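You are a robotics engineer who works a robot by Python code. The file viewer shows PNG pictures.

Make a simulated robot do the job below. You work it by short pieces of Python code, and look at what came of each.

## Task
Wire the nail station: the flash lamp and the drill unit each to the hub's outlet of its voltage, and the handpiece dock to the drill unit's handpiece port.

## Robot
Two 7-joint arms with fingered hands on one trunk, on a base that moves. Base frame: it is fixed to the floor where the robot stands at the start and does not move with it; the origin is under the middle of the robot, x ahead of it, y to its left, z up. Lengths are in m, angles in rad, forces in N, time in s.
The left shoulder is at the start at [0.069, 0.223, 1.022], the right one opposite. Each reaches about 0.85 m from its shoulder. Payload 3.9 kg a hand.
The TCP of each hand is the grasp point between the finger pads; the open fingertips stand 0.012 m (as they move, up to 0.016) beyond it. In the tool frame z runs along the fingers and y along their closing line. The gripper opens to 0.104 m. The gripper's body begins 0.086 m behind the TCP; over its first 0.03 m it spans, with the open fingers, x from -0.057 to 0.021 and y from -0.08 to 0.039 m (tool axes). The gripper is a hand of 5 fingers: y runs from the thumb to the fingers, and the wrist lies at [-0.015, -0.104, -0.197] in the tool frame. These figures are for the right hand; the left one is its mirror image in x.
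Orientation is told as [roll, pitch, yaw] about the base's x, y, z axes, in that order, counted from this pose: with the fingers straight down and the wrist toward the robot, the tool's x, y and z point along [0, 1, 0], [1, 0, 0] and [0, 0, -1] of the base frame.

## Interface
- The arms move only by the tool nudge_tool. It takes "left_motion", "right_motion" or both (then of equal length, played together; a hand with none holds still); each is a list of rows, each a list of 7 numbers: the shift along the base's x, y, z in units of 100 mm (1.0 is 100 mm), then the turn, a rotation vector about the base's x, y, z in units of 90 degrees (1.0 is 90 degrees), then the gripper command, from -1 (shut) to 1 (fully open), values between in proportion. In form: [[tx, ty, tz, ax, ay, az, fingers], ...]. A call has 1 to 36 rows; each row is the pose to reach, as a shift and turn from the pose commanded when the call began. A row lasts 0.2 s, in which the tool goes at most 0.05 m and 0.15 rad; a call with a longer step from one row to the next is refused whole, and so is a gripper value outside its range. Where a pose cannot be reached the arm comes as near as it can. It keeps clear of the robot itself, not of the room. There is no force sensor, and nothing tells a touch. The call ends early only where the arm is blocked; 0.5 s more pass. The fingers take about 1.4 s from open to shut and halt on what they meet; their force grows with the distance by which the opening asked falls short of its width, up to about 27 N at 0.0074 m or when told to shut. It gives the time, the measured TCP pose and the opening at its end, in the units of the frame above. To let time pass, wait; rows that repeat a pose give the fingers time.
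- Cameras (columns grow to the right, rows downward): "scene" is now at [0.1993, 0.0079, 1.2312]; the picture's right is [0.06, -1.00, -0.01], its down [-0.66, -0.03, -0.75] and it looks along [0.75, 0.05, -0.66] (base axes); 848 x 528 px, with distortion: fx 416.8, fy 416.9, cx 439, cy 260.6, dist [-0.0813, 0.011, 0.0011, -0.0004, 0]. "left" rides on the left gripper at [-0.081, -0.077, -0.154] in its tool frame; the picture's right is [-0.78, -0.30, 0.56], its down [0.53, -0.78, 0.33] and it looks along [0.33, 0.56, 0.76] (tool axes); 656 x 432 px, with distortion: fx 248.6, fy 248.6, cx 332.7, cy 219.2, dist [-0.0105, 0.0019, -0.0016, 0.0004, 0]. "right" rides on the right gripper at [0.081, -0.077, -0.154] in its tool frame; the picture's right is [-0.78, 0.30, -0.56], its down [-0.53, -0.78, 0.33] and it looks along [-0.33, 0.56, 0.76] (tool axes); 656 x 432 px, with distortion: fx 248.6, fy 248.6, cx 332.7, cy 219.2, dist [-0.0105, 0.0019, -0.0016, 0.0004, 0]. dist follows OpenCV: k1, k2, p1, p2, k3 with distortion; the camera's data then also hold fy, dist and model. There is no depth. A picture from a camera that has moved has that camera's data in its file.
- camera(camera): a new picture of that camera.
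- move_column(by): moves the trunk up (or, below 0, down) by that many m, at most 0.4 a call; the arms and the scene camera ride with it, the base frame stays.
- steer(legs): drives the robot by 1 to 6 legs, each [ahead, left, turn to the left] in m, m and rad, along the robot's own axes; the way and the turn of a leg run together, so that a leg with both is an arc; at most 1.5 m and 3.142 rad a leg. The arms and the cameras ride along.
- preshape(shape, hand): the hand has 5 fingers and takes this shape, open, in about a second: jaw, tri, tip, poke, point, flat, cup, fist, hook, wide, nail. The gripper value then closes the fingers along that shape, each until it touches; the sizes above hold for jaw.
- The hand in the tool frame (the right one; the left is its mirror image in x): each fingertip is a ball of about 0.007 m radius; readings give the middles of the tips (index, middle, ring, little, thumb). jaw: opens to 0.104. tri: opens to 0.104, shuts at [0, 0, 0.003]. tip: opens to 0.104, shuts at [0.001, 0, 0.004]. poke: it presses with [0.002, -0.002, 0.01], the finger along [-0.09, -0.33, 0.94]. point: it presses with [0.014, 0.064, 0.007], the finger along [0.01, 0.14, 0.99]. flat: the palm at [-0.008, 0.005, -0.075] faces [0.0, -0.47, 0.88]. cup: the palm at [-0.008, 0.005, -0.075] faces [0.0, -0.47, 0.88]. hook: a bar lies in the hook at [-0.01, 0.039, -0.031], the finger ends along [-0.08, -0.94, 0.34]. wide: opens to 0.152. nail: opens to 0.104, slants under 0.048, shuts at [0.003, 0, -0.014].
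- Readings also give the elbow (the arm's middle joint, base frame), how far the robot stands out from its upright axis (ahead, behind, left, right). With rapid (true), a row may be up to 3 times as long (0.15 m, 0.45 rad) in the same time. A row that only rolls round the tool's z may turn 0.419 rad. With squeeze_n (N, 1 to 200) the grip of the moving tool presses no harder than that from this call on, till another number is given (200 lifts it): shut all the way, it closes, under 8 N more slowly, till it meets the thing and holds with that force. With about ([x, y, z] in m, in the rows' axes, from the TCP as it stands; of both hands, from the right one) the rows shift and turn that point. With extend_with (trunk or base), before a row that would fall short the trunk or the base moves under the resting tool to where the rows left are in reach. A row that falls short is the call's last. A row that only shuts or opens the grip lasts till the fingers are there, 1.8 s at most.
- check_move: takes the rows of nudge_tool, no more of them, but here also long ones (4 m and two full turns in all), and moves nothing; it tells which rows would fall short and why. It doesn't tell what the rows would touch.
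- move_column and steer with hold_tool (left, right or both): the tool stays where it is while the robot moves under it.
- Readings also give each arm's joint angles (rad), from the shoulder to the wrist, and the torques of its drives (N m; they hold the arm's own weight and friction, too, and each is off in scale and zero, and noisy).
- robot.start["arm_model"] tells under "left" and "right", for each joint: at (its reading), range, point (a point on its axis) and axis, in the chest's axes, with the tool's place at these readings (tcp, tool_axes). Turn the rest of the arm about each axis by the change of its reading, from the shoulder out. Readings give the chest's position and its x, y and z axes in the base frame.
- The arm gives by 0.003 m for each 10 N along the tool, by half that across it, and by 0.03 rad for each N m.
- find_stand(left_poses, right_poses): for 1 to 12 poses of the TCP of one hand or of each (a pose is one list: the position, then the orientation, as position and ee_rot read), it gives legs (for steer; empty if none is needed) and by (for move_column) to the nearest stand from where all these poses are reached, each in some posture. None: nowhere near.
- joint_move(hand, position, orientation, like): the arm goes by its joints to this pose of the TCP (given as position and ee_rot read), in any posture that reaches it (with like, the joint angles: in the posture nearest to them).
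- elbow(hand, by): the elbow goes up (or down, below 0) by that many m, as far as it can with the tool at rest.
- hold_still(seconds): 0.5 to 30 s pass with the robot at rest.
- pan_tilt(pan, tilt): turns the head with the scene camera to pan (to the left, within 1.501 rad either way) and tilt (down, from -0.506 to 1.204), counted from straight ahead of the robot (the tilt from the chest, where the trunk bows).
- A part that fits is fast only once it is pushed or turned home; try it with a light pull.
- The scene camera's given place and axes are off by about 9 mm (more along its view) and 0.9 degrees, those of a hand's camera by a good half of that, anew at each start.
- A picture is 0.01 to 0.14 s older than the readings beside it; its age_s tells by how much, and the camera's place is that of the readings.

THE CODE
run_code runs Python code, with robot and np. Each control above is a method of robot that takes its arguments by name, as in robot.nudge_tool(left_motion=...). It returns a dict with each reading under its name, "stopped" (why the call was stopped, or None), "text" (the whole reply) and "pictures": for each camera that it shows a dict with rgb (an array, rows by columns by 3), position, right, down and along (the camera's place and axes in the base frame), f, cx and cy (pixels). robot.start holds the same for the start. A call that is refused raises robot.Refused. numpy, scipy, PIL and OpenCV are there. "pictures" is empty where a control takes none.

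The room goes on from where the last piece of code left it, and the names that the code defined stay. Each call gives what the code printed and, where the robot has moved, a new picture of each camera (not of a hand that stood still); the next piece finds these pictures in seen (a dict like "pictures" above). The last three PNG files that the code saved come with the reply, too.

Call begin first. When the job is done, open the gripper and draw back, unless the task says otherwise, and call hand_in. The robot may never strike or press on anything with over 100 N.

Request:
begin()

```text
The code runs in /workdir/runs/start0.
t: 0.0
left_position: [0.4922, 0.3351, 1.0485]
left_ee_rot: [-0.002, 0.001, 0.001]
left_grip_width: 0.1037
left_shape: jaw
left_fingertips: [[-0.0063, 0.058, 0.0031], [0.0112, 0.0592, 0.004], [0.0277, 0.0605, 0.0001], [0.0419, 0.0566, -0.0184], [0.0003, -0.0589, 0.0023]]
left_joint angles: [1.599, 0.949, -0.49, 1.862, 1.211, -2.012, 0.581]
left_joint torques: [13.33, 1.19, 4.29, -0.13, -0.35, 0.62, -0.04]
left_elbow: [0.2685, 0.4845, 1.0034]
right_position: [0.4343, -0.0449, 1.061]
right_ee_rot: [-0.002, 0.002, 0.0]
right_grip_width: 0.1037
right_shape: jaw
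right_fingertips: [[0.0058, 0.0577, 0.0036], [-0.0114, 0.059, 0.0037], [-0.0279, 0.059, -0.0006], [-0.043, 0.0569, -0.0198], [-0.0004, -0.0593, 0.0022]]
right_joint angles: [2.093, 0.387, -1.082, 1.951, -1.744, 2.007, -1.693]
right_joint torques: [12.8, 0.38, 5.55, -2.85, -0.76, -0.21, 0.04]
right_elbow: [0.3614, -0.3313, 1.1295]
trunk travel left (down, up): [-0.15, 0.241]
robot x, y, heading: [0.0027, -0.0012, -0.0]
stands out: [0.569, 0.432, 0.565, 0.4]
chest position: [0.0315, 0.002, 1.0295]
chest axes: [[0.9782, -0.0003, -0.2079], [0.0, 1.0, -0.0012], [0.2079, 0.0012, 0.9782]]
head pan, tilt: [0.063, 0.506]
at 0 s; pictures: scene, right, left
```

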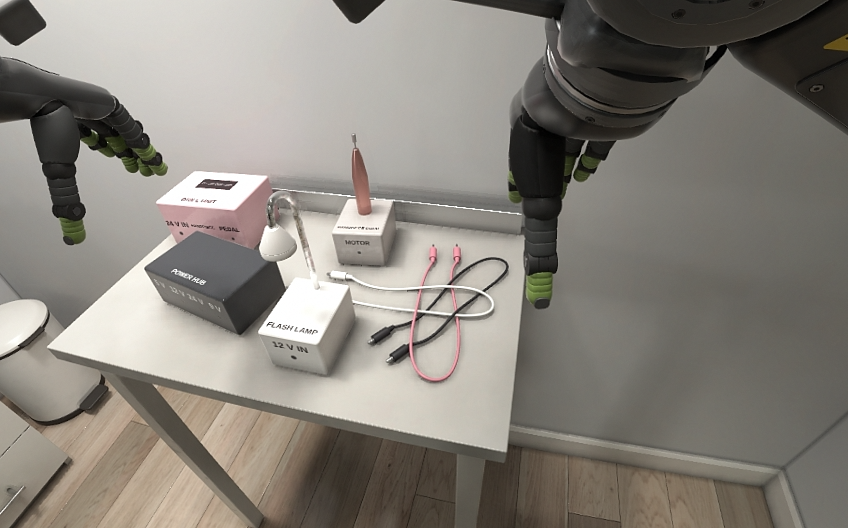

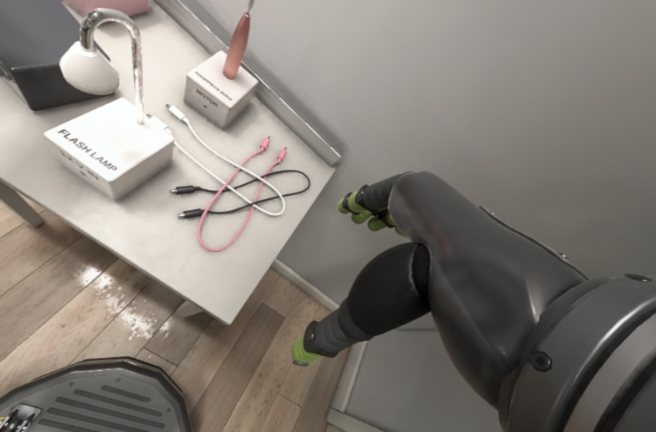

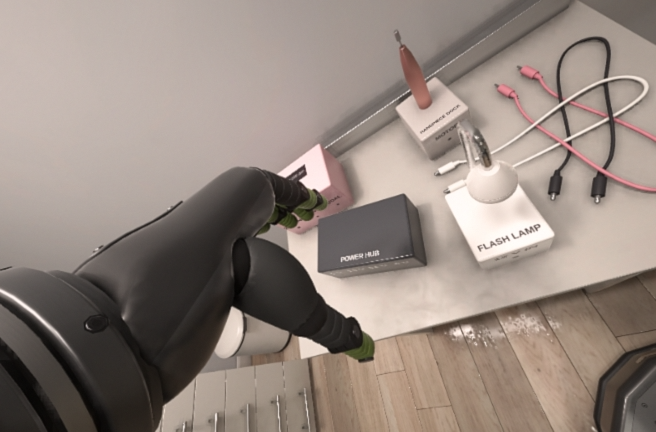

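```python
from PIL import Image
import cv2, os
s=robot.start
print({k:v for k,v in s.items() if k not in('pictures','text')})
for k,p in s['pictures'].items():
    print(k,{a:(b if a!='rgb' else b.shape) for a,b in p.items()})
def crop(p,x0,y0,x1,y1,z,name):
    im=p['rgb'] if isinstance(p,dict) else p
    Image.fromarray(im[y0:y1,x0:x1]).resize((int((x1-x0)*z),int((y1-y0)*z)),Image.BICUBIC).save(name)
crop(s['pictures']['scene'],120,120,540,420,3.5,'a.png')
crop(s['pictures']['left'],260,0,656,300,3.5,'b.png')
print(os.listdir('.'))
```

```text
{'stopped': None, 't': 0.0, 'left_position': [0.4922, 0.3351, 1.0485], 'left_ee_rot': [-0.002, 0.001, 0.001], 'left_grip_width': 0.1037, 'left_shape': 'jaw', 'left_fingertips': [[-0.0063, 0.058, 0.0031], [0.0112, 0.0592, 0.004], [0.0277, 0.0605, 0.0001], [0.0419, 0.0566, -0.0184], [0.0003, -0.0589, 0.0023]], 'left_joint angles': [1.599, 0.949, -0.49, 1.862, 1.211, -2.012, 0.581], 'left_joint torques': [13.33, 1.19, 4.29, -0.13, -0.35, 0.62, -0.04], 'left_elbow': [0.2685, 0.4845, 1.0034], 'right_position': [0.4343, -0.0449, 1.061], 'right_ee_rot': [-0.002, 0.002, 0.0], 'right_grip_width': 0.1037, 'right_shape': 'jaw', 'right_fingertips': [[0.0058, 0.0577, 0.0036], [-0.0114, 0.059, 0.0037], [-0.0279, 0.059, -0.0006], [-0.043, 0.0569, -0.0198], [-0.0004, -0.0593, 0.0022]], 'right_joint angles': [2.093, 0.387, -1.082, 1.951, -1.744, 2.007, -1.693], 'right_joint torques': [12.8, 0.38, 5.55, -2.85, -0.76, -0.21, 0.04], 'right_elbow': [0.3614, -0.3313, 1.1295], 'trunk travel left (down, up)': [-0.15, 0.241], 'robot x, y, heading': [0.0027, -0.0012, -0.0], 'stands out': [0.569, 0.432, 0.565, 0.4], 'chest position': [0.0315, 0.002, 1.0295], 'chest axes': [[0.9782, -0.0003, -0.2079], [0.0, 1.0, -0.0012], [0.2079, 0.0012, 0.9782]], 'head pan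, tilt': [0.063, 0.506], 'arm_model': {'left': {'at': [1.59942, 0.95016, -0.48956, 1.86296, 1.21143, -2.01219, 0.58067], 'range': [[-1.15192, 2.96706], [-0.40143, 2.56563], [-2.56563, 2.56563], [0.03491, 2.51327], [-2.86234, 2.86234], [-2.00713, 2.00713], [-3.00197, 3.00197]], 'point': [[0.0377, 0.1523, 0.0005], [0.0376, 0.2218, 0.0006], [0.0948, 0.3017, 0.0024], [0.2351, 0.4828, 0.0246], [0.265, 0.4487, 0.1124], [0.3006, 0.3465, 0.2872], [0.3421, 0.3465, 0.2512]], 'axis': [[0.0003, -1.0, -0.0012], [-0.0307, -0.0012, 0.9995], [-0.5811, -0.8136, -0.0189], [0.7322, -0.5125, -0.4486], [-0.1729, 0.4972, -0.8502], [-0.3593, -0.8356, -0.4156], [-0.7553, -0.0012, 0.6554]], 'slides': [False, False, False, False, False, False, False], 'tcp': [0.4439, 0.3318, 0.1161], 'tool_axes': [[-0.0004, 1.0, 0.0015], [0.978, 0.0, 0.2088], [0.2088, 0.0015, -0.978]]}, 'right': {'at': [2.09195, 0.38816, -1.08158, 1.95198, -1.74358, 2.00783, -1.69262], 'range': [[-1.15192, 2.96706], [-0.40143, 2.56563], [-2.56563, 2.56563], [0.03491, 2.51327], [-2.86234, 2.86234], [-2.00713, 2.00713], [-3.00197, 3.00197]], 'point': [[0.0377, -0.1548, 0.0001], [0.0378, -0.2243, 0.0], [0.1166, -0.2616, 0.0454], [0.3015, -0.3321, 0.1629], [0.2928, -0.2461, 0.2108], [0.2419, -0.0613, 0.2852], [0.2834, -0.0613, 0.2491]], 'axis': [[0.0003, -1.0, -0.0012], [0.4997, 0.0012, -0.8662], [0.8018, -0.3789, 0.462], [-0.5951, -0.4359, 0.6752], [-0.2478, 0.8987, 0.3618], [-0.6508, 0.1222, -0.7493], [0.7551, 0.0012, -0.6556]], 'slides': [False, False, False, False, False, False, False], 'tcp': [0.3851, -0.046, 0.114], 'tool_axes': [[-0.0005, 1.0, 0.0013], [0.978, 0.0002, 0.2085], [0.2085, 0.0013, -0.978]]}}}
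scene {'position': array([0.1993, 0.0079, 1.2312]), 'right': array([ 0.0609, -0.9981, -0.0117]), 'down': array([-0.6557, -0.0311, -0.7544]), 'along': array([ 0.7525,  0.0536, -0.6564]), 'f': 416.8, 'cx': 439.0, 'cy': 260.6, 'fy': 416.9, 'dist': array([-0.0813,  0.011 ,  0.0011, -0.0004,  0.    ]), 'model': 'radial', 'age_s': 0.037, 'rgb': (528, 848, 3)}
right {'position': array([0.3566, 0.0384, 1.2124]), 'right': array([ 0.2981, -0.7751,  0.557 ]), 'down': array([-0.7769, -0.5361, -0.3302]), 'along': array([ 0.5545, -0.3343, -0.762 ]), 'f': 248.6, 'cx': 332.7, 'cy': 219.2, 'fy': 248.6, 'dist': array([-0.0105,  0.0019, -0.0016,  0.0004,  0.    ]), 'model': 'radial', 'age_s': 0.042, 'rgb': (432, 656, 3)}
left {'position': array([0.4151, 0.2538, 1.2024]), 'right': array([-0.2961, -0.7774, -0.5551]), 'down': array([-0.777 ,  0.5339, -0.3333]), 'along': array([ 0.5554,  0.3327, -0.7621]), 'f': 248.6, 'cx': 332.7, 'cy': 219.2, 'fy': 248.6, 'dist': array([-0.0105,  0.0019, -0.0016,  0.0004,  0.    ]), 'model': 'radial', 'age_s': 0.019, 'rgb': (432, 656, 3)}
['now.json', '.link', '.new', 'a.png', '.mark', '.shown', 'printed.txt', 'pics', 'b.png']
at 0 s; pictures: a.png, b.png
```

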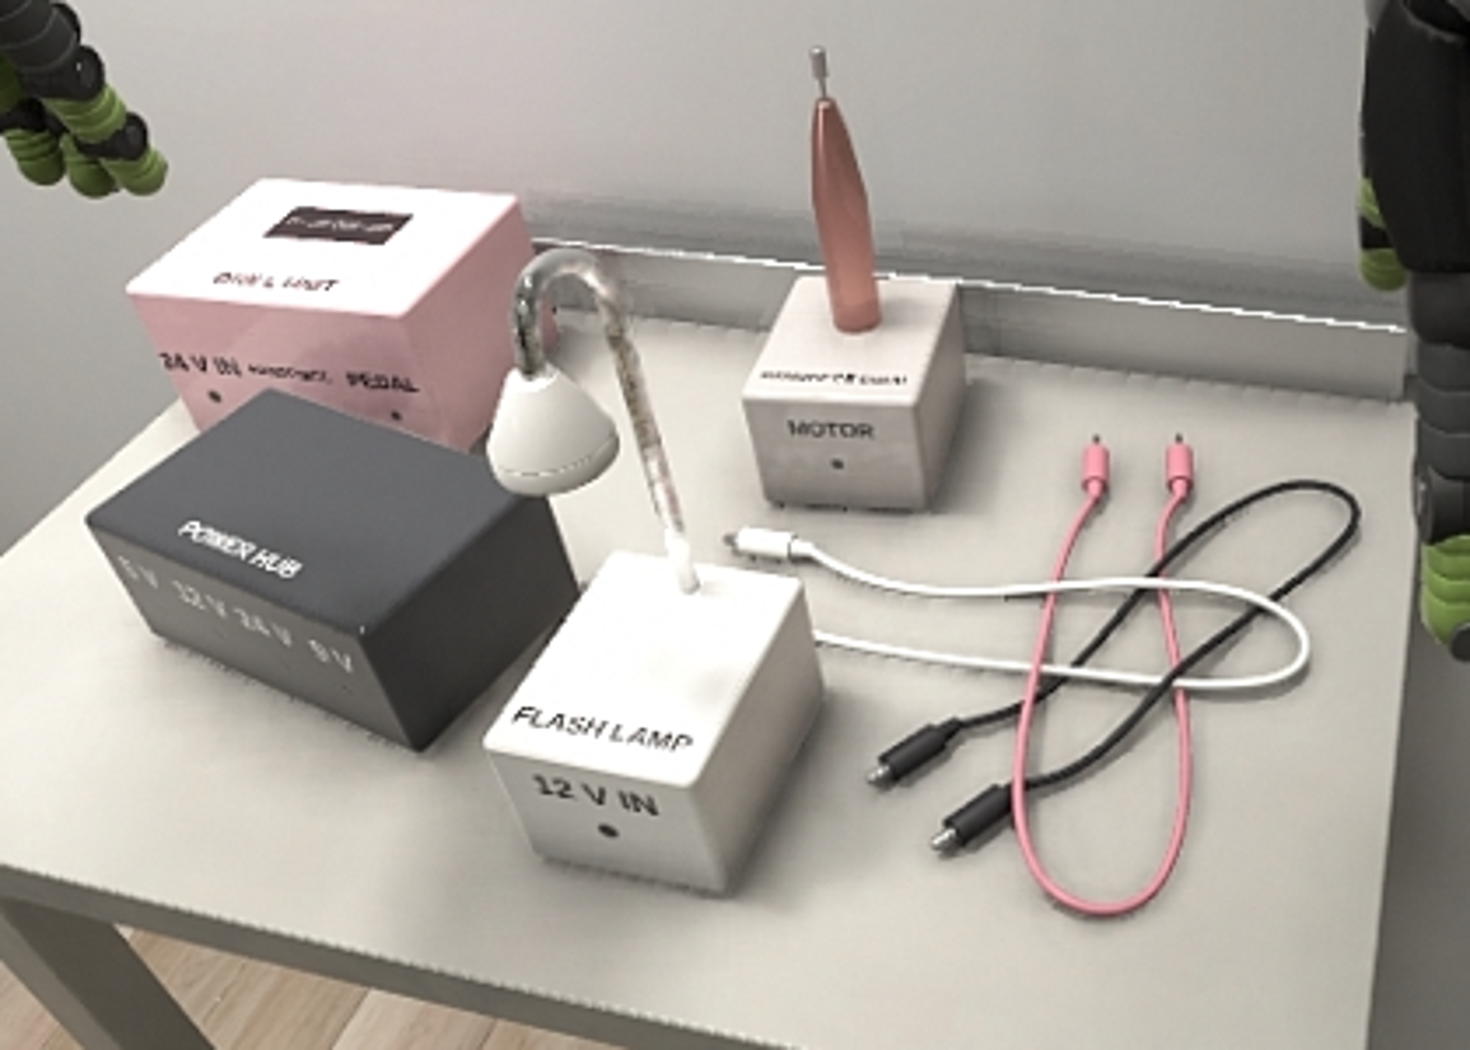

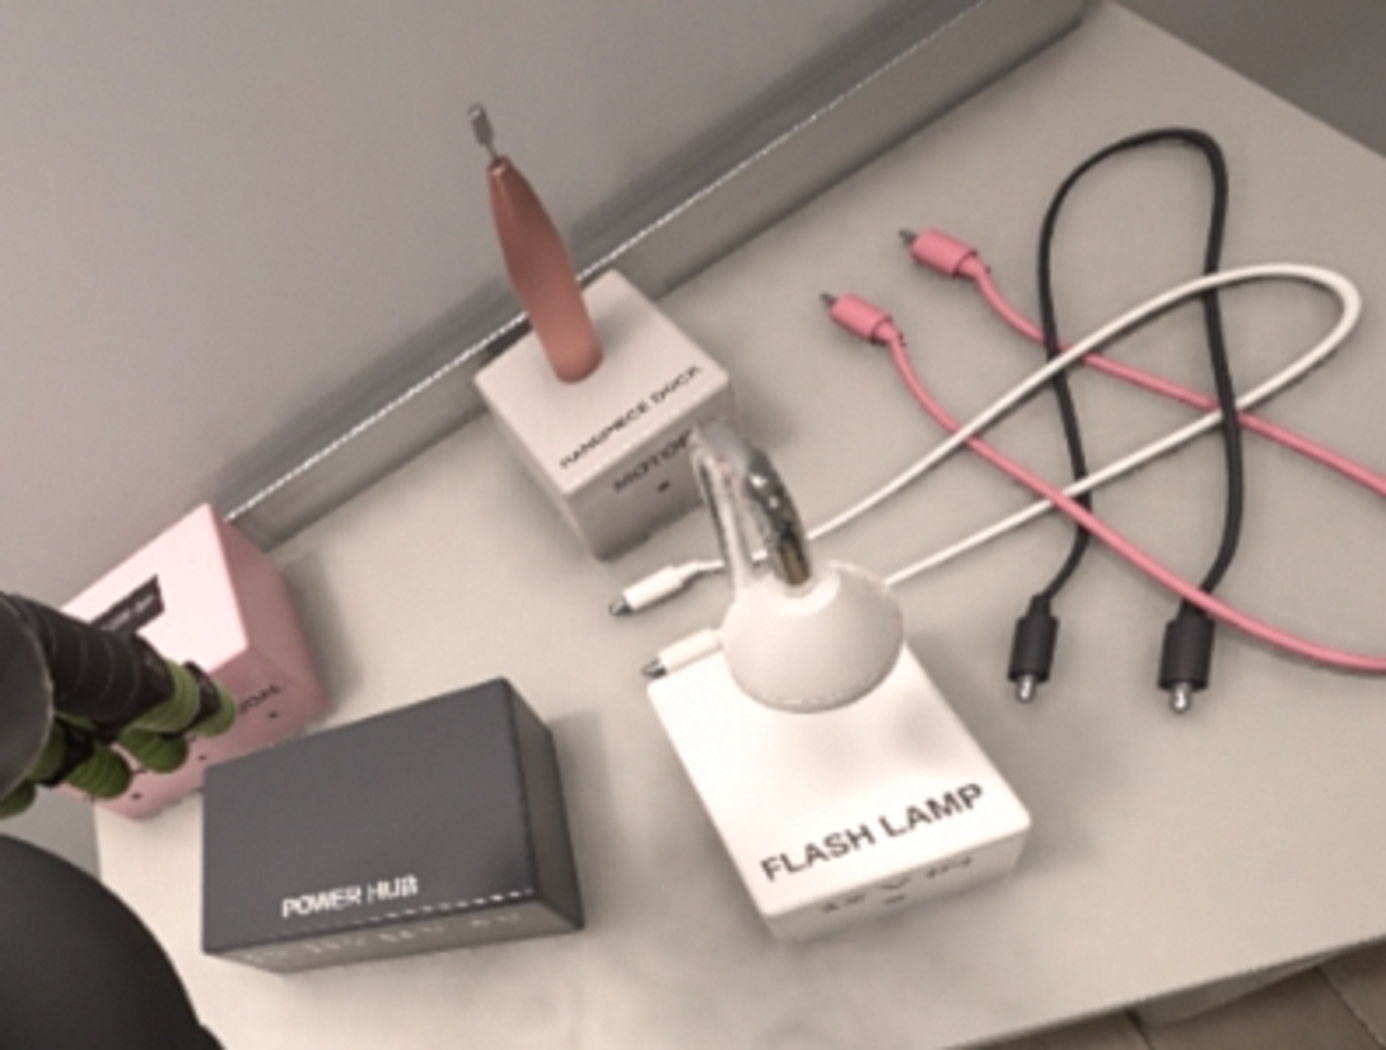

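```python
import time
from scipy.spatial.transform import Rotation as Rot
from scipy.optimize import least_squares
np.set_printoptions(precision=4,suppress=True,linewidth=150)
def Kd(p): return np.array([[p['f'],0,p['cx']],[0,p['fy'],p['cy']],[0,0,1.]]),np.array(p['dist'],float)
def camR(p):
    R=np.array([p['right'],p['down'],p['along']]).T
    u,_,v=np.linalg.svd(R); return u@v
def ray(p,uv):
    K,d=Kd(p)
    x=cv2.undistortPointsIter(np.array(uv,float).reshape(1,1,2),K,d,None,None,(3,50,1e-9)).ravel()
    v=camR(p)@np.array([x[0],x[1],1]); return np.array(p['position'],float),v/np.linalg.norm(v)
def proj(p,X):
    K,d=Kd(p); X=np.atleast_2d(X).astype(float)
    c=(X-p['position'])@camR(p)
    uv,_=cv2.projectPoints(c,np.zeros(3),np.zeros(3),K,d)
    return uv.reshape(-1,2).squeeze()
def tri(obs):
    A=np.zeros((3,3));b=np.zeros(3)
    for p,uv in obs:
        o,v=ray(p,uv);M=np.eye(3)-np.outer(v,v);A+=M;b+=M@o
    X=np.linalg.solve(A,b)
    return X,[np.round(proj(p,X)-uv,1) for p,uv in obs]
def onz(p,uv,z):
    o,v=ray(p,uv);return o+v*(z-o[2])/v[2]
P0=s['pictures']
sc=lambda u,v:(120+u/3.5,120+v/3.5)
lf=lambda u,v:(260+u/3.5,v/3.5)
for n,a,b in [('blk1',(880,775),(1025,690)),('blk2',(942,843),(1181,700)),('pk1',(1096,440),(826,298)),('pk2',(1179,440),(904,236)),('wh1',(728,541),(618,606)),
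 ('lampFL',(483,745),(765,912)),('lampFR',(692,785),(1029,826)),('hubFL',(86,518),(204,950)),('hubFR',(358,640),(534,893)),('hubBR',(510,460),(503,678)),('dockport',(838,464),(664,487)),('tblBR',(1412,403),(1105,3)),('bit',(818,48),(476,106)),('drillBR',(516,195),(208,506))]:
    print(n,*tri([(P0['scene'],sc(*a)),(P0['left'],lf(*b))]))
```

```text
blk1 [0.5326 0.1208 0.7985] [array([ 0.6, -0.7]), array([-0.1,  0.9])]
blk2 [0.5027 0.0921 0.8013] [array([ 1.1, -1.4]), array([-0.2,  1.8])]
pk1 [0.7476 0.0544 0.7917] [array([ 1.2, -2.5]), array([0.1, 3. ])]
pk2 [0.7504 0.0143 0.7914] [array([ 1.3, -2.8]), array([0. , 3.3])]
wh1 [0.6669 0.215  0.79  ] [array([ 1. , -1.4]), array([-0. ,  1.6])]
lampFL [0.4916 0.2427 0.8551] [array([-0.3,  0.3]), array([ 0.1, -0.4])]
lampFR [0.4787 0.1659 0.8573] [array([ 0., -0.]), array([-0.,  0.])]
hubFL [0.5996 0.4677 0.8479] [array([-3.3,  1.4]), array([ 0.9, -2.5])]
hubFR [0.5383 0.3102 0.8526] [array([-0.2,  0.2]), array([ 0. , -0.2])]
hubBR [0.618 0.275 0.874] [array([ 0.5, -0.6]), array([-0. ,  0.7])]
dockport [0.6958 0.1678 0.8126] [array([ 0.8, -1.3]), array([0. , 1.5])]
tblBR [ 0.7861 -0.1014  0.7947] [array([ 1.7, -4.5]), array([-0.2,  6.2])]
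bit [0.7613 0.1666 0.9858] [array([ 0.9, -4. ]), array([1.3, 5. ])]
drillBR [0.8565 0.3715 0.8548] [array([ 0.1, -0.2]), array([0. , 0.2])]
at 0 s; pictures: none, as the robot has not moved
```

```python
R0=np.array([[0,1,0],[1,0,0],[0,0,-1.]]).T
def e2R(e): return Rot.from_euler('xyz',e).as_matrix()@R0
def R2e(R): return Rot.from_matrix(R@R0.T).as_euler('xyz')
LOG=[]  # all pictures with readings
last=dict(s)
def rec(r):
    global last
    if 'left_position' in r: last=r
    if r.get('stopped'): print('STOPPED',r['stopped'])
    return r
def snap(c):
    r=robot.camera(camera=c); p=r['pictures'][c]; p['cam']=c; p['rd']={k:v for k,v in last.items() if k not in('pictures','text','arm_model')}; p['id']=len(LOG); LOG.append(p); return p
for c in P0:
    p=P0[c]; p['cam']=c; p['rd']={k:v for k,v in s.items() if k not in('pictures','text','arm_model')}; p['id']=len(LOG); LOG.append(p)
ims=[]
for pan,tilt in [(1.0,0.8),(-1.0,0.8),(0.3,1.2),(0.45,0.5)]:
    r=rec(robot.pan_tilt(pan=pan,tilt=tilt)); p=snap('scene'); ims.append(p['rgb'])
Image.fromarray(np.vstack([np.hstack(ims[:2]),np.hstack(ims[2:])])).save('a.png')
print(r['text']); print(robot.camera(camera='left').keys())
```

```text
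t: 7.3
left_position: [0.4919, 0.335, 1.0485]
left_ee_rot: [-0.002, 0.001, 0.001]
left_grip_width: 0.1037
left_shape: jaw
left_fingertips: [[-0.0063, 0.058, 0.0031], [0.0112, 0.0592, 0.004], [0.0277, 0.0605, 0.0001], [0.0419, 0.0566, -0.0184], [0.0003, -0.0589, 0.0023]]
left_joint angles: [1.599, 0.949, -0.489, 1.862, 1.213, -2.012, 0.581]
left_joint torques: [13.34, 1.28, 4.09, -0.21, -0.31, 0.59, -0.02]
left_elbow: [0.2685, 0.4845, 1.0034]
right_position: [0.4345, -0.0449, 1.061]
right_ee_rot: [-0.002, 0.002, 0.0]
right_grip_width: 0.1037
right_shape: jaw
right_fingertips: [[0.0058, 0.0577, 0.0036], [-0.0114, 0.059, 0.0037], [-0.0279, 0.059, -0.0006], [-0.043, 0.0569, -0.0198], [-0.0004, -0.0593, 0.0022]]
right_joint angles: [2.093, 0.387, -1.082, 1.95, -1.744, 2.009, -1.695]
right_joint torques: [12.58, 0.27, 5.47, -2.68, -0.75, -0.16, 0.08]
right_elbow: [0.3615, -0.3291, 1.1253]
trunk travel left (down, up): [-0.15, 0.241]
robot x, y, heading: [0.0027, -0.0012, -0.0]
stands out: [0.568, 0.432, 0.565, 0.4]
chest position: [0.0315, 0.002, 1.0295]
chest axes: [[0.9782, -0.0003, -0.2078], [0.0, 1.0, -0.0013], [0.2078, 0.0012, 0.9782]]
head pan, tilt: [0.45, 0.499]
dict_keys(['stopped', 'text', 'taken', 'pictures'])
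at 7 s; pictures: scene, a.png
```

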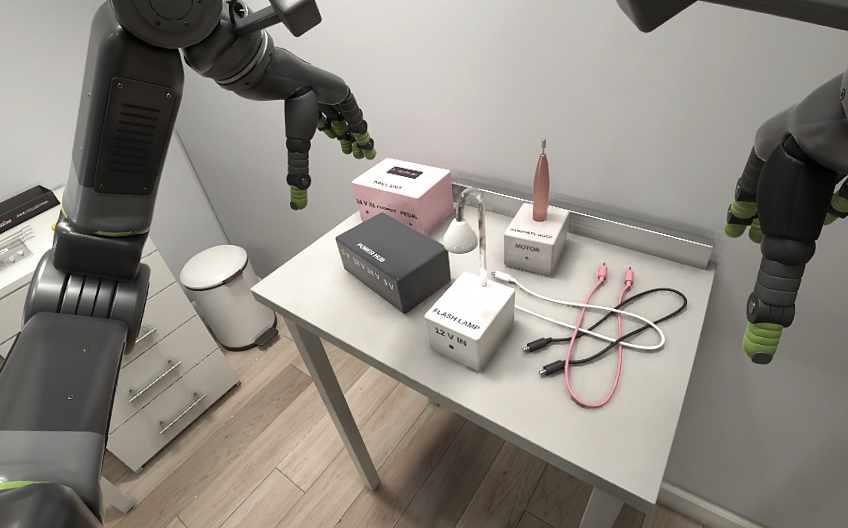

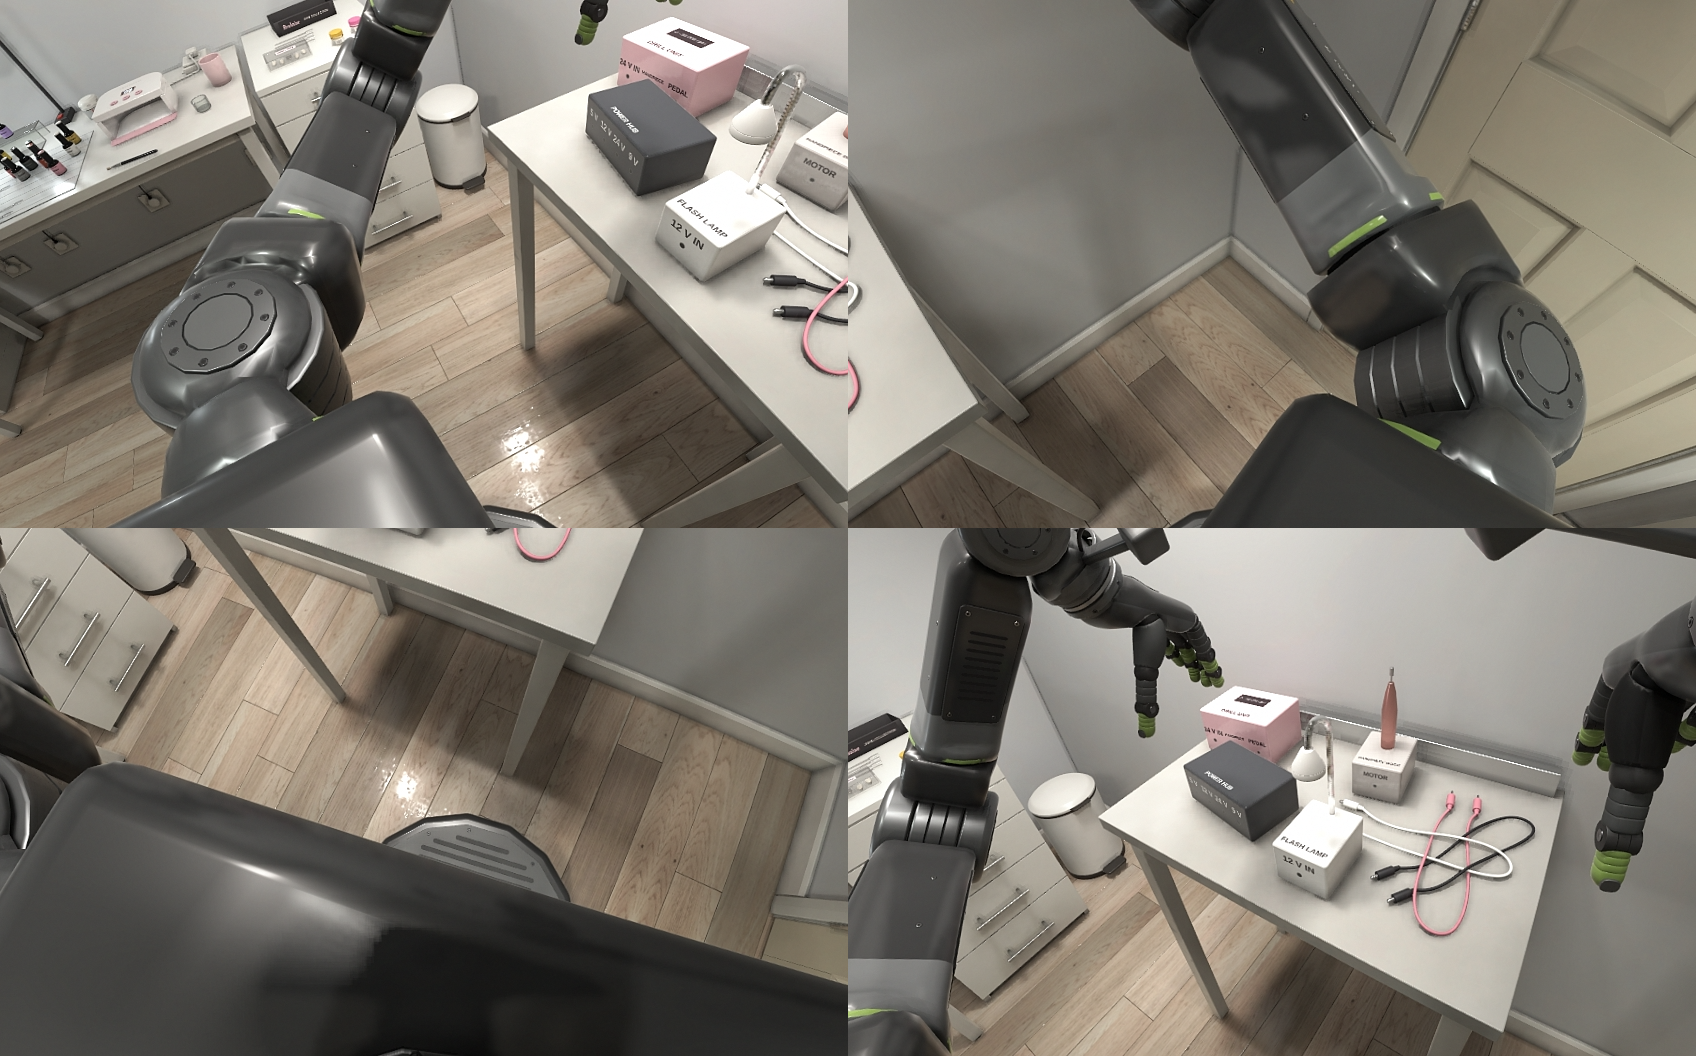

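```python
L=LOG
for n,i,uv,z in [('legFL',5,(341,700-528),0),('legFR',5,(510,773-528),0),('legBL',5,(386,613-528),0),('corner R',5,(812,765-528),0.08),('cab corner',5,(176,628-528),0.03),('cab c2',5,(110,730-528),0.03),('bin',5,(185,580-528),0.02),('basefront',5,(470,817-528),0.25),
 ('door',4,(1500-848,505),0),('cornerR',4,(1228-848,258),0),('desk',3,(255,120),0.78),('desk2',3,(0,250),0.78),('deskleg',3,(20,435),0),
 ('tFL',6,(1100-848,815-528),0.785),('tFR',6,(1504-848,1032-528),0.785),('tBR',6,(1562-848,797-528),0.785)]:
    print(n,onz(L[i],uv,z))
print(robot.camera(camera='left')['text'], robot.camera(camera='left')['taken'])
for k,v in robot.start['arm_model']['right'].items(): print(k,v)
```

```text
legFL [0.4986 0.5149 0.    ]
legFR [ 0.4193 -0.0374  0.    ]
legBL [0.8163 0.4732 0.    ]
corner R [ 0.6573 -0.8304  0.08  ]
cab corner [0.5881 1.1354 0.03  ]
cab c2 [0.203  1.2148 0.03  ]
bin [0.7694 1.1938 0.02  ]
basefront [0.2392 0.034  0.25  ]
door [-0.487  -0.6585  0.    ]
cornerR [ 0.6566 -0.8586  0.    ]
desk [0.166  0.9952 0.78  ]
desk2 [-0.4131  1.0284  0.78  ]
deskleg [-1.1701  1.3536  0.    ]
tFL [0.499  0.5916 0.785 ]
tFR [ 0.3991 -0.0473  0.785 ]
tBR [ 0.7935 -0.1054  0.785 ]
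taken 
at [2.09195, 0.38816, -1.08158, 1.95198, -1.74358, 2.00783, -1.69262]
range [[-1.15192, 2.96706], [-0.40143, 2.56563], [-2.56563, 2.56563], [0.03491, 2.51327], [-2.86234, 2.86234], [-2.00713, 2.00713], [-3.00197, 3.00197]]
point [[0.0377, -0.1548, 0.0001], [0.0378, -0.2243, 0.0], [0.1166, -0.2616, 0.0454], [0.3015, -0.3321, 0.1629], [0.2928, -0.2461, 0.2108], [0.2419, -0.0613, 0.2852], [0.2834, -0.0613, 0.2491]]
axis [[0.0003, -1.0, -0.0012], [0.4997, 0.0012, -0.8662], [0.8018, -0.3789, 0.462], [-0.5951, -0.4359, 0.6752], [-0.2478, 0.8987, 0.3618], [-0.6508, 0.1222, -0.7493], [0.7551, 0.0012, -0.6556]]
slides [False, False, False, False, False, False, False]
tcp [0.3851, -0.046, 0.114]
tool_axes [[-0.0005, 1.0, 0.0013], [0.978, 0.0002, 0.2085], [0.2085, 0.0013, -0.978]]
at 7 s; pictures: none, as the robot has not moved
```

```python
G={'left':1.0,'right':1.0}
CMD={h:(np.array(last[h+'_position'],float),e2R(last[h+'_ee_rot'])) for h in G}
def pose(h,r=None):
    r=r or last
    return np.array(r[h+'_position'],float),e2R(r[h+'_ee_rot'])
def sync(h=None):
    for k in ([h] if h else G): CMD[k]=pose(k)
def rows_to(h,wps,g=None,step=0.03,astep=0.12,start=None):
    p0,Ra=start or CMD[h]; rows=[]; pp,Rp=p0,Ra
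    g=G[h] if g is None else g
    for p,R in wps:
        p=np.array(p,float); R=Rp if R is None else R
        rv=Rot.from_matrix(R@Rp.T).as_rotvec()
        n=max(1,int(np.ceil(max(np.linalg.norm(p-pp)/step,np.linalg.norm(rv)/astep)-1e-9)))
        for i in range(1,n+1):
            q=pp+(p-pp)*i/n; Q=Rot.from_rotvec(rv*i/n).as_matrix()@Rp
            rows.append((q,Q))
        pp,Rp=p,R
    return rows
def enc(h,rows,g,start=None):
    p0,Ra=start or CMD[h]
    return [[*map(float,(q-p0)*10),*map(float,Rot.from_matrix(Q@Ra.T).as_rotvec()/(np.pi/2)),float(g)] for q,Q in rows]
def go(h,p=None,R=None,g=None,step=0.03,astep=0.12,wps=None,quiet=False,**kw):
    if g is not None: G[h]=g
    if wps is None: wps=[(CMD[h][0] if p is None else p,R)]
    rows=rows_to(h,wps,step=step,astep=astep)
    while rows:
        ch,rows=rows[:36],rows[36:]
        r=rec(robot.nudge_tool(**{h+'_motion':enc(h,ch,G[h])},**kw))
        CMD[h]=ch[-1]
        pm,Rm=pose(h); e=pm-CMD[h][0]; ea=Rot.from_matrix(Rm@CMD[h][1].T).as_rotvec()
        if r['stopped'] or np.linalg.norm(e)>0.008 or np.linalg.norm(ea)>0.06:
            print('OFF',e,ea,r['text'][:400]); sync(h); return r
    if not quiet: print(h,'at',pm,'rpy',np.degrees(R2e(Rm)).round(1),'err mm',(e*1e3).round(1),'deg',np.degrees(ea).round(1),'w',r[h+'_grip_width'])
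    return r
def grip(h,g,**kw): return go(h,g=g,**kw)
def gw(w): return w/0.104*2-1
def chk(h,wps):
    rows=enc(h,[(np.array(p,float),R) for p,R in wps],G[h])
    r=robot.check_move(**{h+'_motion':rows}); return r['text']
def tile(ims,name,cols=2,z=1):
    ims=[i['rgb'] if isinstance(i,dict) else i for i in ims]
    H=max(i.shape[0] for i in ims);W=max(i.shape[1] for i in ims)
    rws=(len(ims)+cols-1)//cols
    o=np.zeros((H*rws,W*cols,3),np.uint8)
    for k,i in enumerate(ims): o[k//cols*H:k//cols*H+i.shape[0],k%cols*W:k%cols*W+i.shape[1]]=i
    if z!=1:o=cv2.resize(o,None,fx=z,fy=z,interpolation=cv2.INTER_CUBIC)
    Image.fromarray(o).save(name)
ims=[]
for sh in ['tip','nail','tri']:
    r=rec(robot.preshape(shape=sh,hand='left')); print(sh,r['left_fingertips'],r['left_grip_width'])
    for w in [0.03,0.012]:
        r=grip('left',gw(w),quiet=True); print('  ',w,r['left_fingertips'],r['left_grip_width'])
    ims+= [snap('scene')['rgb'][0:300,130:500],snap('left')['rgb'][100:400,130:500]]
    G['left']=1
tile(ims,'a.png',2,2)
```

```text
tip [[-0.001, 0.0587, 0.0033], [0.0092, -0.0037, -0.0419], [0.0249, -0.0076, -0.0502], [0.036, -0.0084, -0.0549], [0.0003, -0.0589, 0.0023]] 0.1029
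   0.03 [[0.0001, 0.0219, 0.0037], [0.0089, -0.0041, -0.047], [0.0247, -0.0071, -0.0557], [0.0362, -0.0078, -0.0613], [0.0001, -0.0229, 0.0027]] 0.0297
   0.012 [[-0.0022, 0.0127, 0.0037], [0.0089, -0.0041, -0.047], [0.0247, -0.0071, -0.0557], [0.037, -0.0078, -0.0615], [-0.0004, -0.0137, 0.0031]] 0.0114
nail [[0.0001, 0.0572, 0.0011], [0.0089, -0.0041, -0.047], [0.0247, -0.0071, -0.0557], [0.037, -0.0078, -0.0615], [0.0005, -0.0574, 0.0025]] 0.0967
   0.03 [[-0.0019, 0.022, -0.0132], [0.0089, -0.0041, -0.047], [0.0247, -0.0071, -0.0557], [0.0361, -0.008, -0.0619], [-0.0015, -0.0232, -0.0148]] 0.0305
   0.012 [[-0.0035, 0.0133, -0.0128], [0.0089, -0.0041, -0.047], [0.0247, -0.0071, -0.0557], [0.0361, -0.008, -0.0619], [-0.0019, -0.0137, -0.0152]] 0.0116
tri [[-0.0063, 0.0552, 0.004], [0.0088, 0.0535, 0.0039], [0.0247, -0.0071, -0.0557], [0.0361, -0.008, -0.0619], [-0.0013, -0.0582, 0.0029]] 0.0954
   0.03 [[-0.0081, 0.0221, 0.0036], [0.0088, 0.0216, 0.0036], [0.0247, -0.0071, -0.0557], [0.0366, -0.008, -0.0619], [-0.0006, -0.0223, 0.0025]] 0.0285
   0.012 [[-0.0082, 0.0141, 0.0037], [0.0091, 0.0128, 0.0048], [0.0247, -0.0071, -0.0557], [0.0366, -0.008, -0.0619], [-0.0004, -0.0148, 0.0025]] 0.0122
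at 21 s; pictures: scene, left, a.png
```

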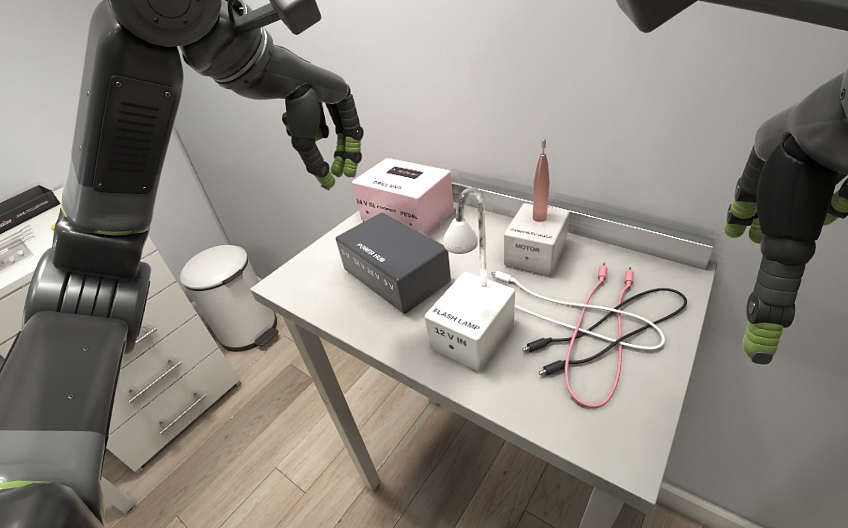

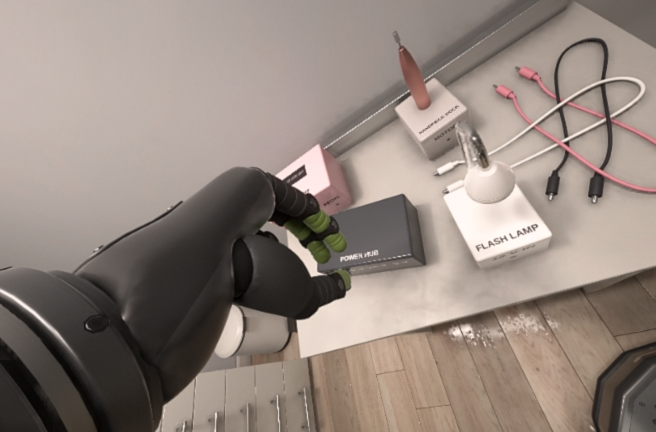

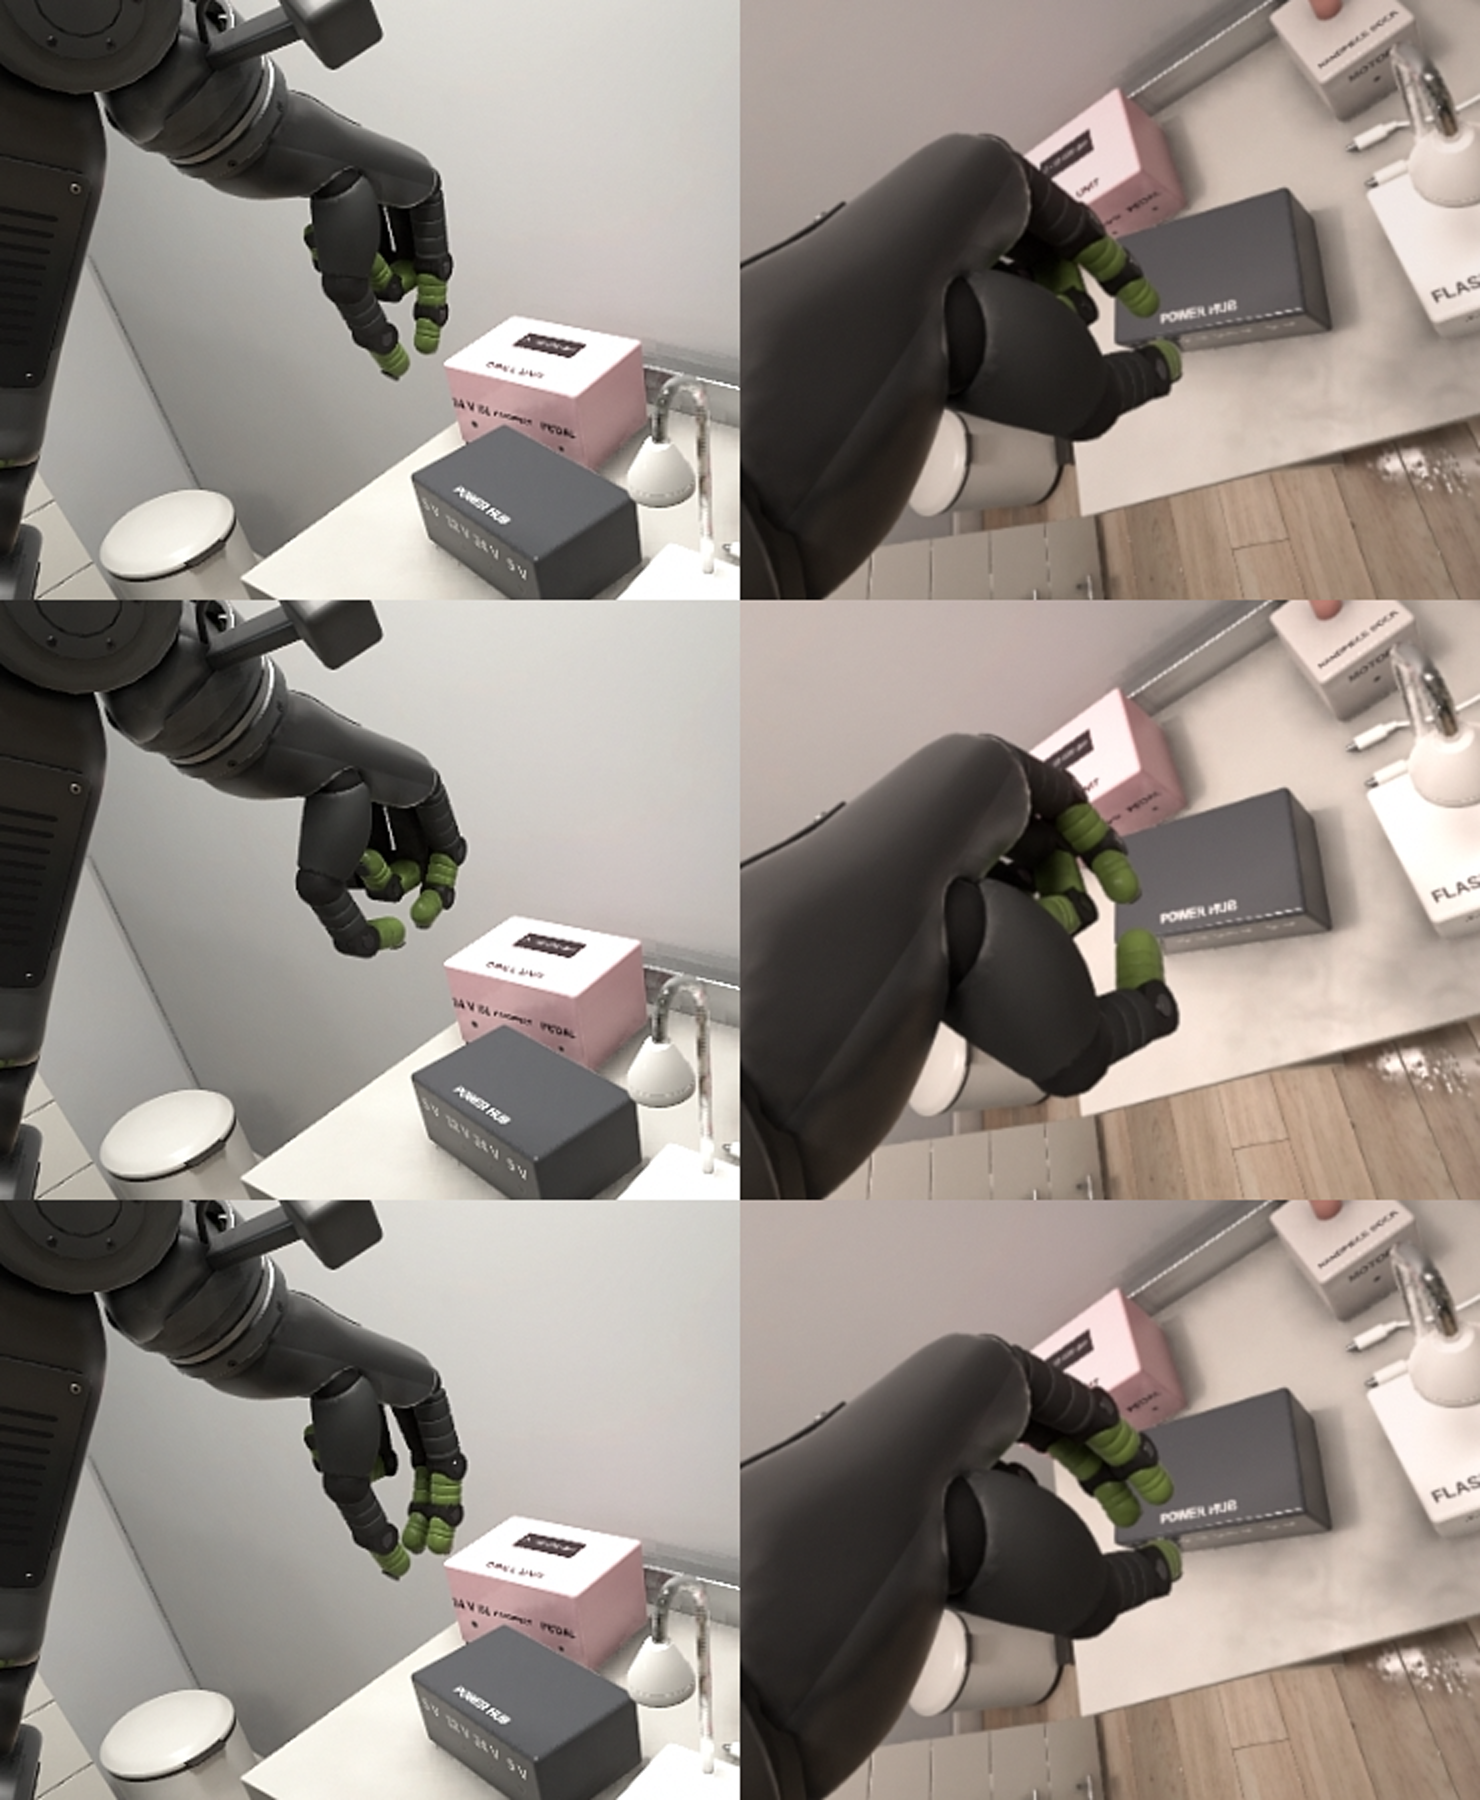

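```python
print('lamp top',tri([(L[0],sc(565,255)),(L[2],lf(735,435))]) if L[2]['cam']=='left' else [p['cam'] for p in L[:3]])
r=rec(robot.move_column(by=0.10)); 
r=rec(robot.steer(legs=[[0.05,0.25,0.0],[0,0,-0.15]])); sync()
r=rec(robot.pan_tilt(pan=0.1,tilt=0.65)); print(r['text'])
```

```text
lamp top (array([0.5539, 0.1933, 1.0097]), [array([ 0.9, -1.5]), array([0. , 2.4])])
t: 26.6
left_position: [0.5857, 0.4982, 1.1489]
left_ee_rot: [-0.003, 0.001, -0.149]
left_grip_width: 0.0121
left_shape: tri
left_fingertips: [[-0.0083, 0.0137, 0.0035], [0.0091, 0.0128, 0.0048], [0.0247, -0.0071, -0.0557], [0.0366, -0.008, -0.0619], [-0.0004, -0.0148, 0.0025]]
left_joint angles: [1.433, 0.853, -0.468, 1.756, 1.08, -1.997, 0.492]
left_joint torques: [14.7, 1.24, 4.06, 0.62, -0.28, 0.65, 0.02]
left_elbow: [0.371, 0.6619, 1.1005]
right_position: [0.4734, 0.1345, 1.1603]
right_ee_rot: [-0.002, 0.003, -0.147]
right_grip_width: 0.1037
right_shape: jaw
right_fingertips: [[0.0058, 0.0577, 0.0036], [-0.0114, 0.059, 0.0037], [-0.0279, 0.059, -0.0006], [-0.043, 0.0569, -0.0198], [-0.0004, -0.0593, 0.0022]]
right_joint angles: [2.007, 0.426, -1.227, 1.866, -1.759, 1.855, -1.775]
right_joint torques: [13.26, -0.06, 5.94, -2.58, -0.78, -0.25, 0.04]
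right_elbow: [0.3122, -0.1432, 1.2474]
trunk travel left (down, up): [-0.249, 0.142]
robot x, y, heading: [0.0501, 0.2465, -0.151]
stands out: [0.545, 0.394, 0.545, 0.408]
chest position: [0.0445, 0.243, 1.1342]
chest axes: [[0.9862, -0.1477, -0.0752], [0.1481, 0.989, -0.0012], [0.0746, -0.01, 0.9972]]
head pan, tilt: [0.101, 0.648]
at 27 s; pictures: scene, right, left
```

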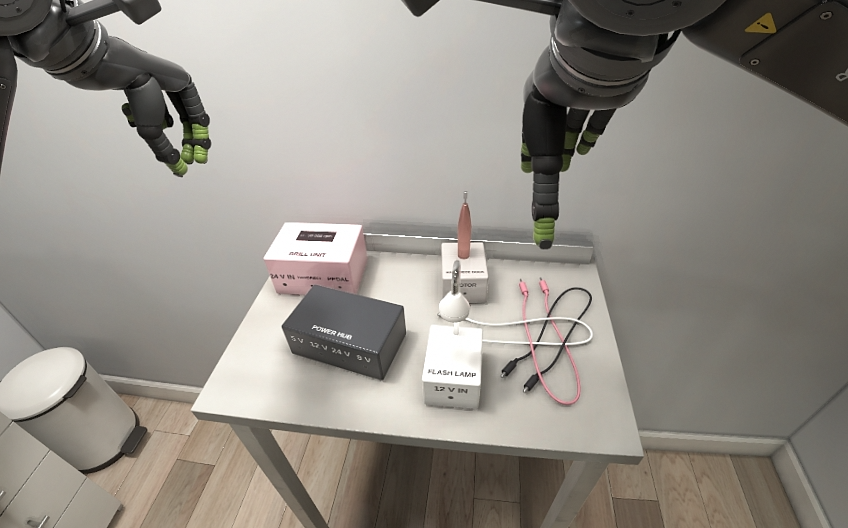

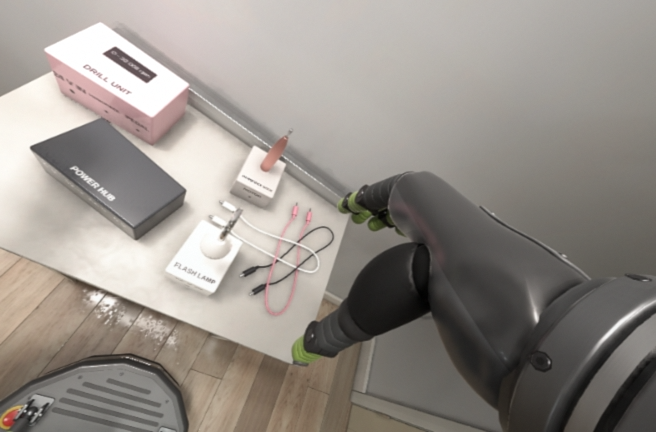

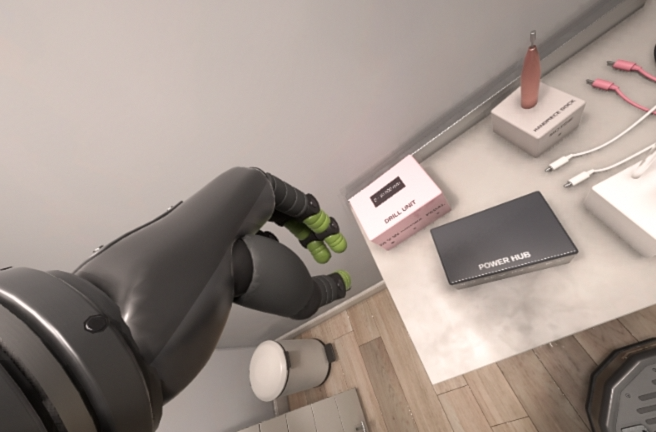

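```python
AM=robot.start['arm_model']
def rodr(a,t):
    K=np.array([[0,-a[2],a[1]],[a[2],0,-a[0]],[-a[1],a[0],0]]);return np.eye(3)+np.sin(t)*K+(1-np.cos(t))*K@K
MD={h:dict(q0=np.array(AM[h]['at']),rng=np.array(AM[h]['range']),P=np.array(AM[h]['point']),A=np.array(AM[h]['axis'])/np.linalg.norm(AM[h]['axis'],axis=1)[:,None],tcp=np.array(AM[h]['tcp']),R=Rot.from_matrix(np.array(AM[h]['tool_axes']).T).as_matrix()) for h in G}
def chest(r=None):
    r=r or last; return np.array(r['chest position']),Rot.from_matrix(np.array(r['chest axes']).T).as_matrix()
def fk(h,q,ch=None):
    m=MD[h]; t,R=ch or chest(); t=t.copy(); pts=[];axs=[]
    for i in range(7):
        pts.append(R@m['P'][i]+t); axs.append(R@m['A'][i])
        Q=rodr(m['A'][i],q[i]-m['q0'][i]); t=t+R@(m['P'][i]-Q@m['P'][i]); R=R@Q
    return R@m['tcp']+t,R@m['R'],np.array(pts),np.array(axs)
def ik(h,p,R,q,ch=None,it=60,center=0.0):
    m=MD[h]; q=np.array(q,float); lo,hi=m['rng'].T; ch=ch or chest()
    for _ in range(it):
        x,Q,pts,ax=fk(h,q,ch)
        e=np.r_[p-x,0.3*Rot.from_matrix(R@Q.T).as_rotvec()]
        J=np.vstack([np.cross(ax,x-pts).T,0.3*ax.T])
        w=np.ones(7)
        for k in range(2):
            Jw=J*w; dq=w*(Jw.T@np.linalg.solve(Jw@Jw.T+1e-4*np.eye(6),e))
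            if center:
                u=(q-(lo+hi)/2)/((hi-lo)/2); z=-center*u**5*w
                dq+=z-Jw.T@np.linalg.solve(Jw@Jw.T+1e-6*np.eye(6),Jw@z)
            w[((q<=lo+1e-6)&(dq<0))|((q>=hi-1e-6)&(dq>0))]=0
        n=np.abs(dq).max()
        if n>0.3:dq*=0.3/n
        q=np.clip(q+dq,lo,hi)
        if n<1e-4:break
    x,Q,_,_=fk(h,q,ch)
    return q,np.linalg.norm(np.r_[p-x,0.3*Rot.from_matrix(R@Q.T).as_rotvec()])
def Q(h): return np.array(last[h+'_joint angles'])
for h in G:
    x,R,pts,ax=fk(h,Q(h)); print(x-pose(h)[0],Rot.from_matrix(R@pose(h)[1].T).as_rotvec(),pts[3],last[h+'_elbow']); print((pts-x)@R); print(ax[6]@R)
sc1=snap('scene'); l1=snap('left'); r1=snap('right')
crop(sc1,240,180,620,430,4,'a.png')
```

```text
[-0.0013 -0.0009  0.0026] [ 0.0033 -0.0021  0.0012] [0.3687 0.6622 1.1026] [0.371, 0.6619, 1.1005]
[[-0.1788 -0.4588  0.0195]
 [-0.1093 -0.4588  0.0195]
 [-0.0354 -0.3955  0.0331]
 [ 0.1313 -0.2376  0.0489]
 [ 0.1034 -0.1851 -0.0301]
 [ 0.015  -0.1044 -0.1972]
 [ 0.0149 -0.0713 -0.1534]]
[ 0.     -0.6018 -0.7986]
[-0.0016 -0.0022  0.0004] [ 0.0001 -0.0021 -0.0001] [ 0.3117 -0.1433  1.2466] [0.3122, -0.1432, 1.2474]
[[-0.108  -0.4015  0.0296]
 [-0.1775 -0.4015  0.0298]
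 [-0.2183 -0.318  -0.002 ]
 [-0.2963 -0.1181 -0.0853]
 [-0.2083 -0.1017 -0.1272]
 [-0.015  -0.1044 -0.1973]
 [-0.0151 -0.0713 -0.1534]]
[0.     0.6018 0.7986]
at 27 s; pictures: a.png
```

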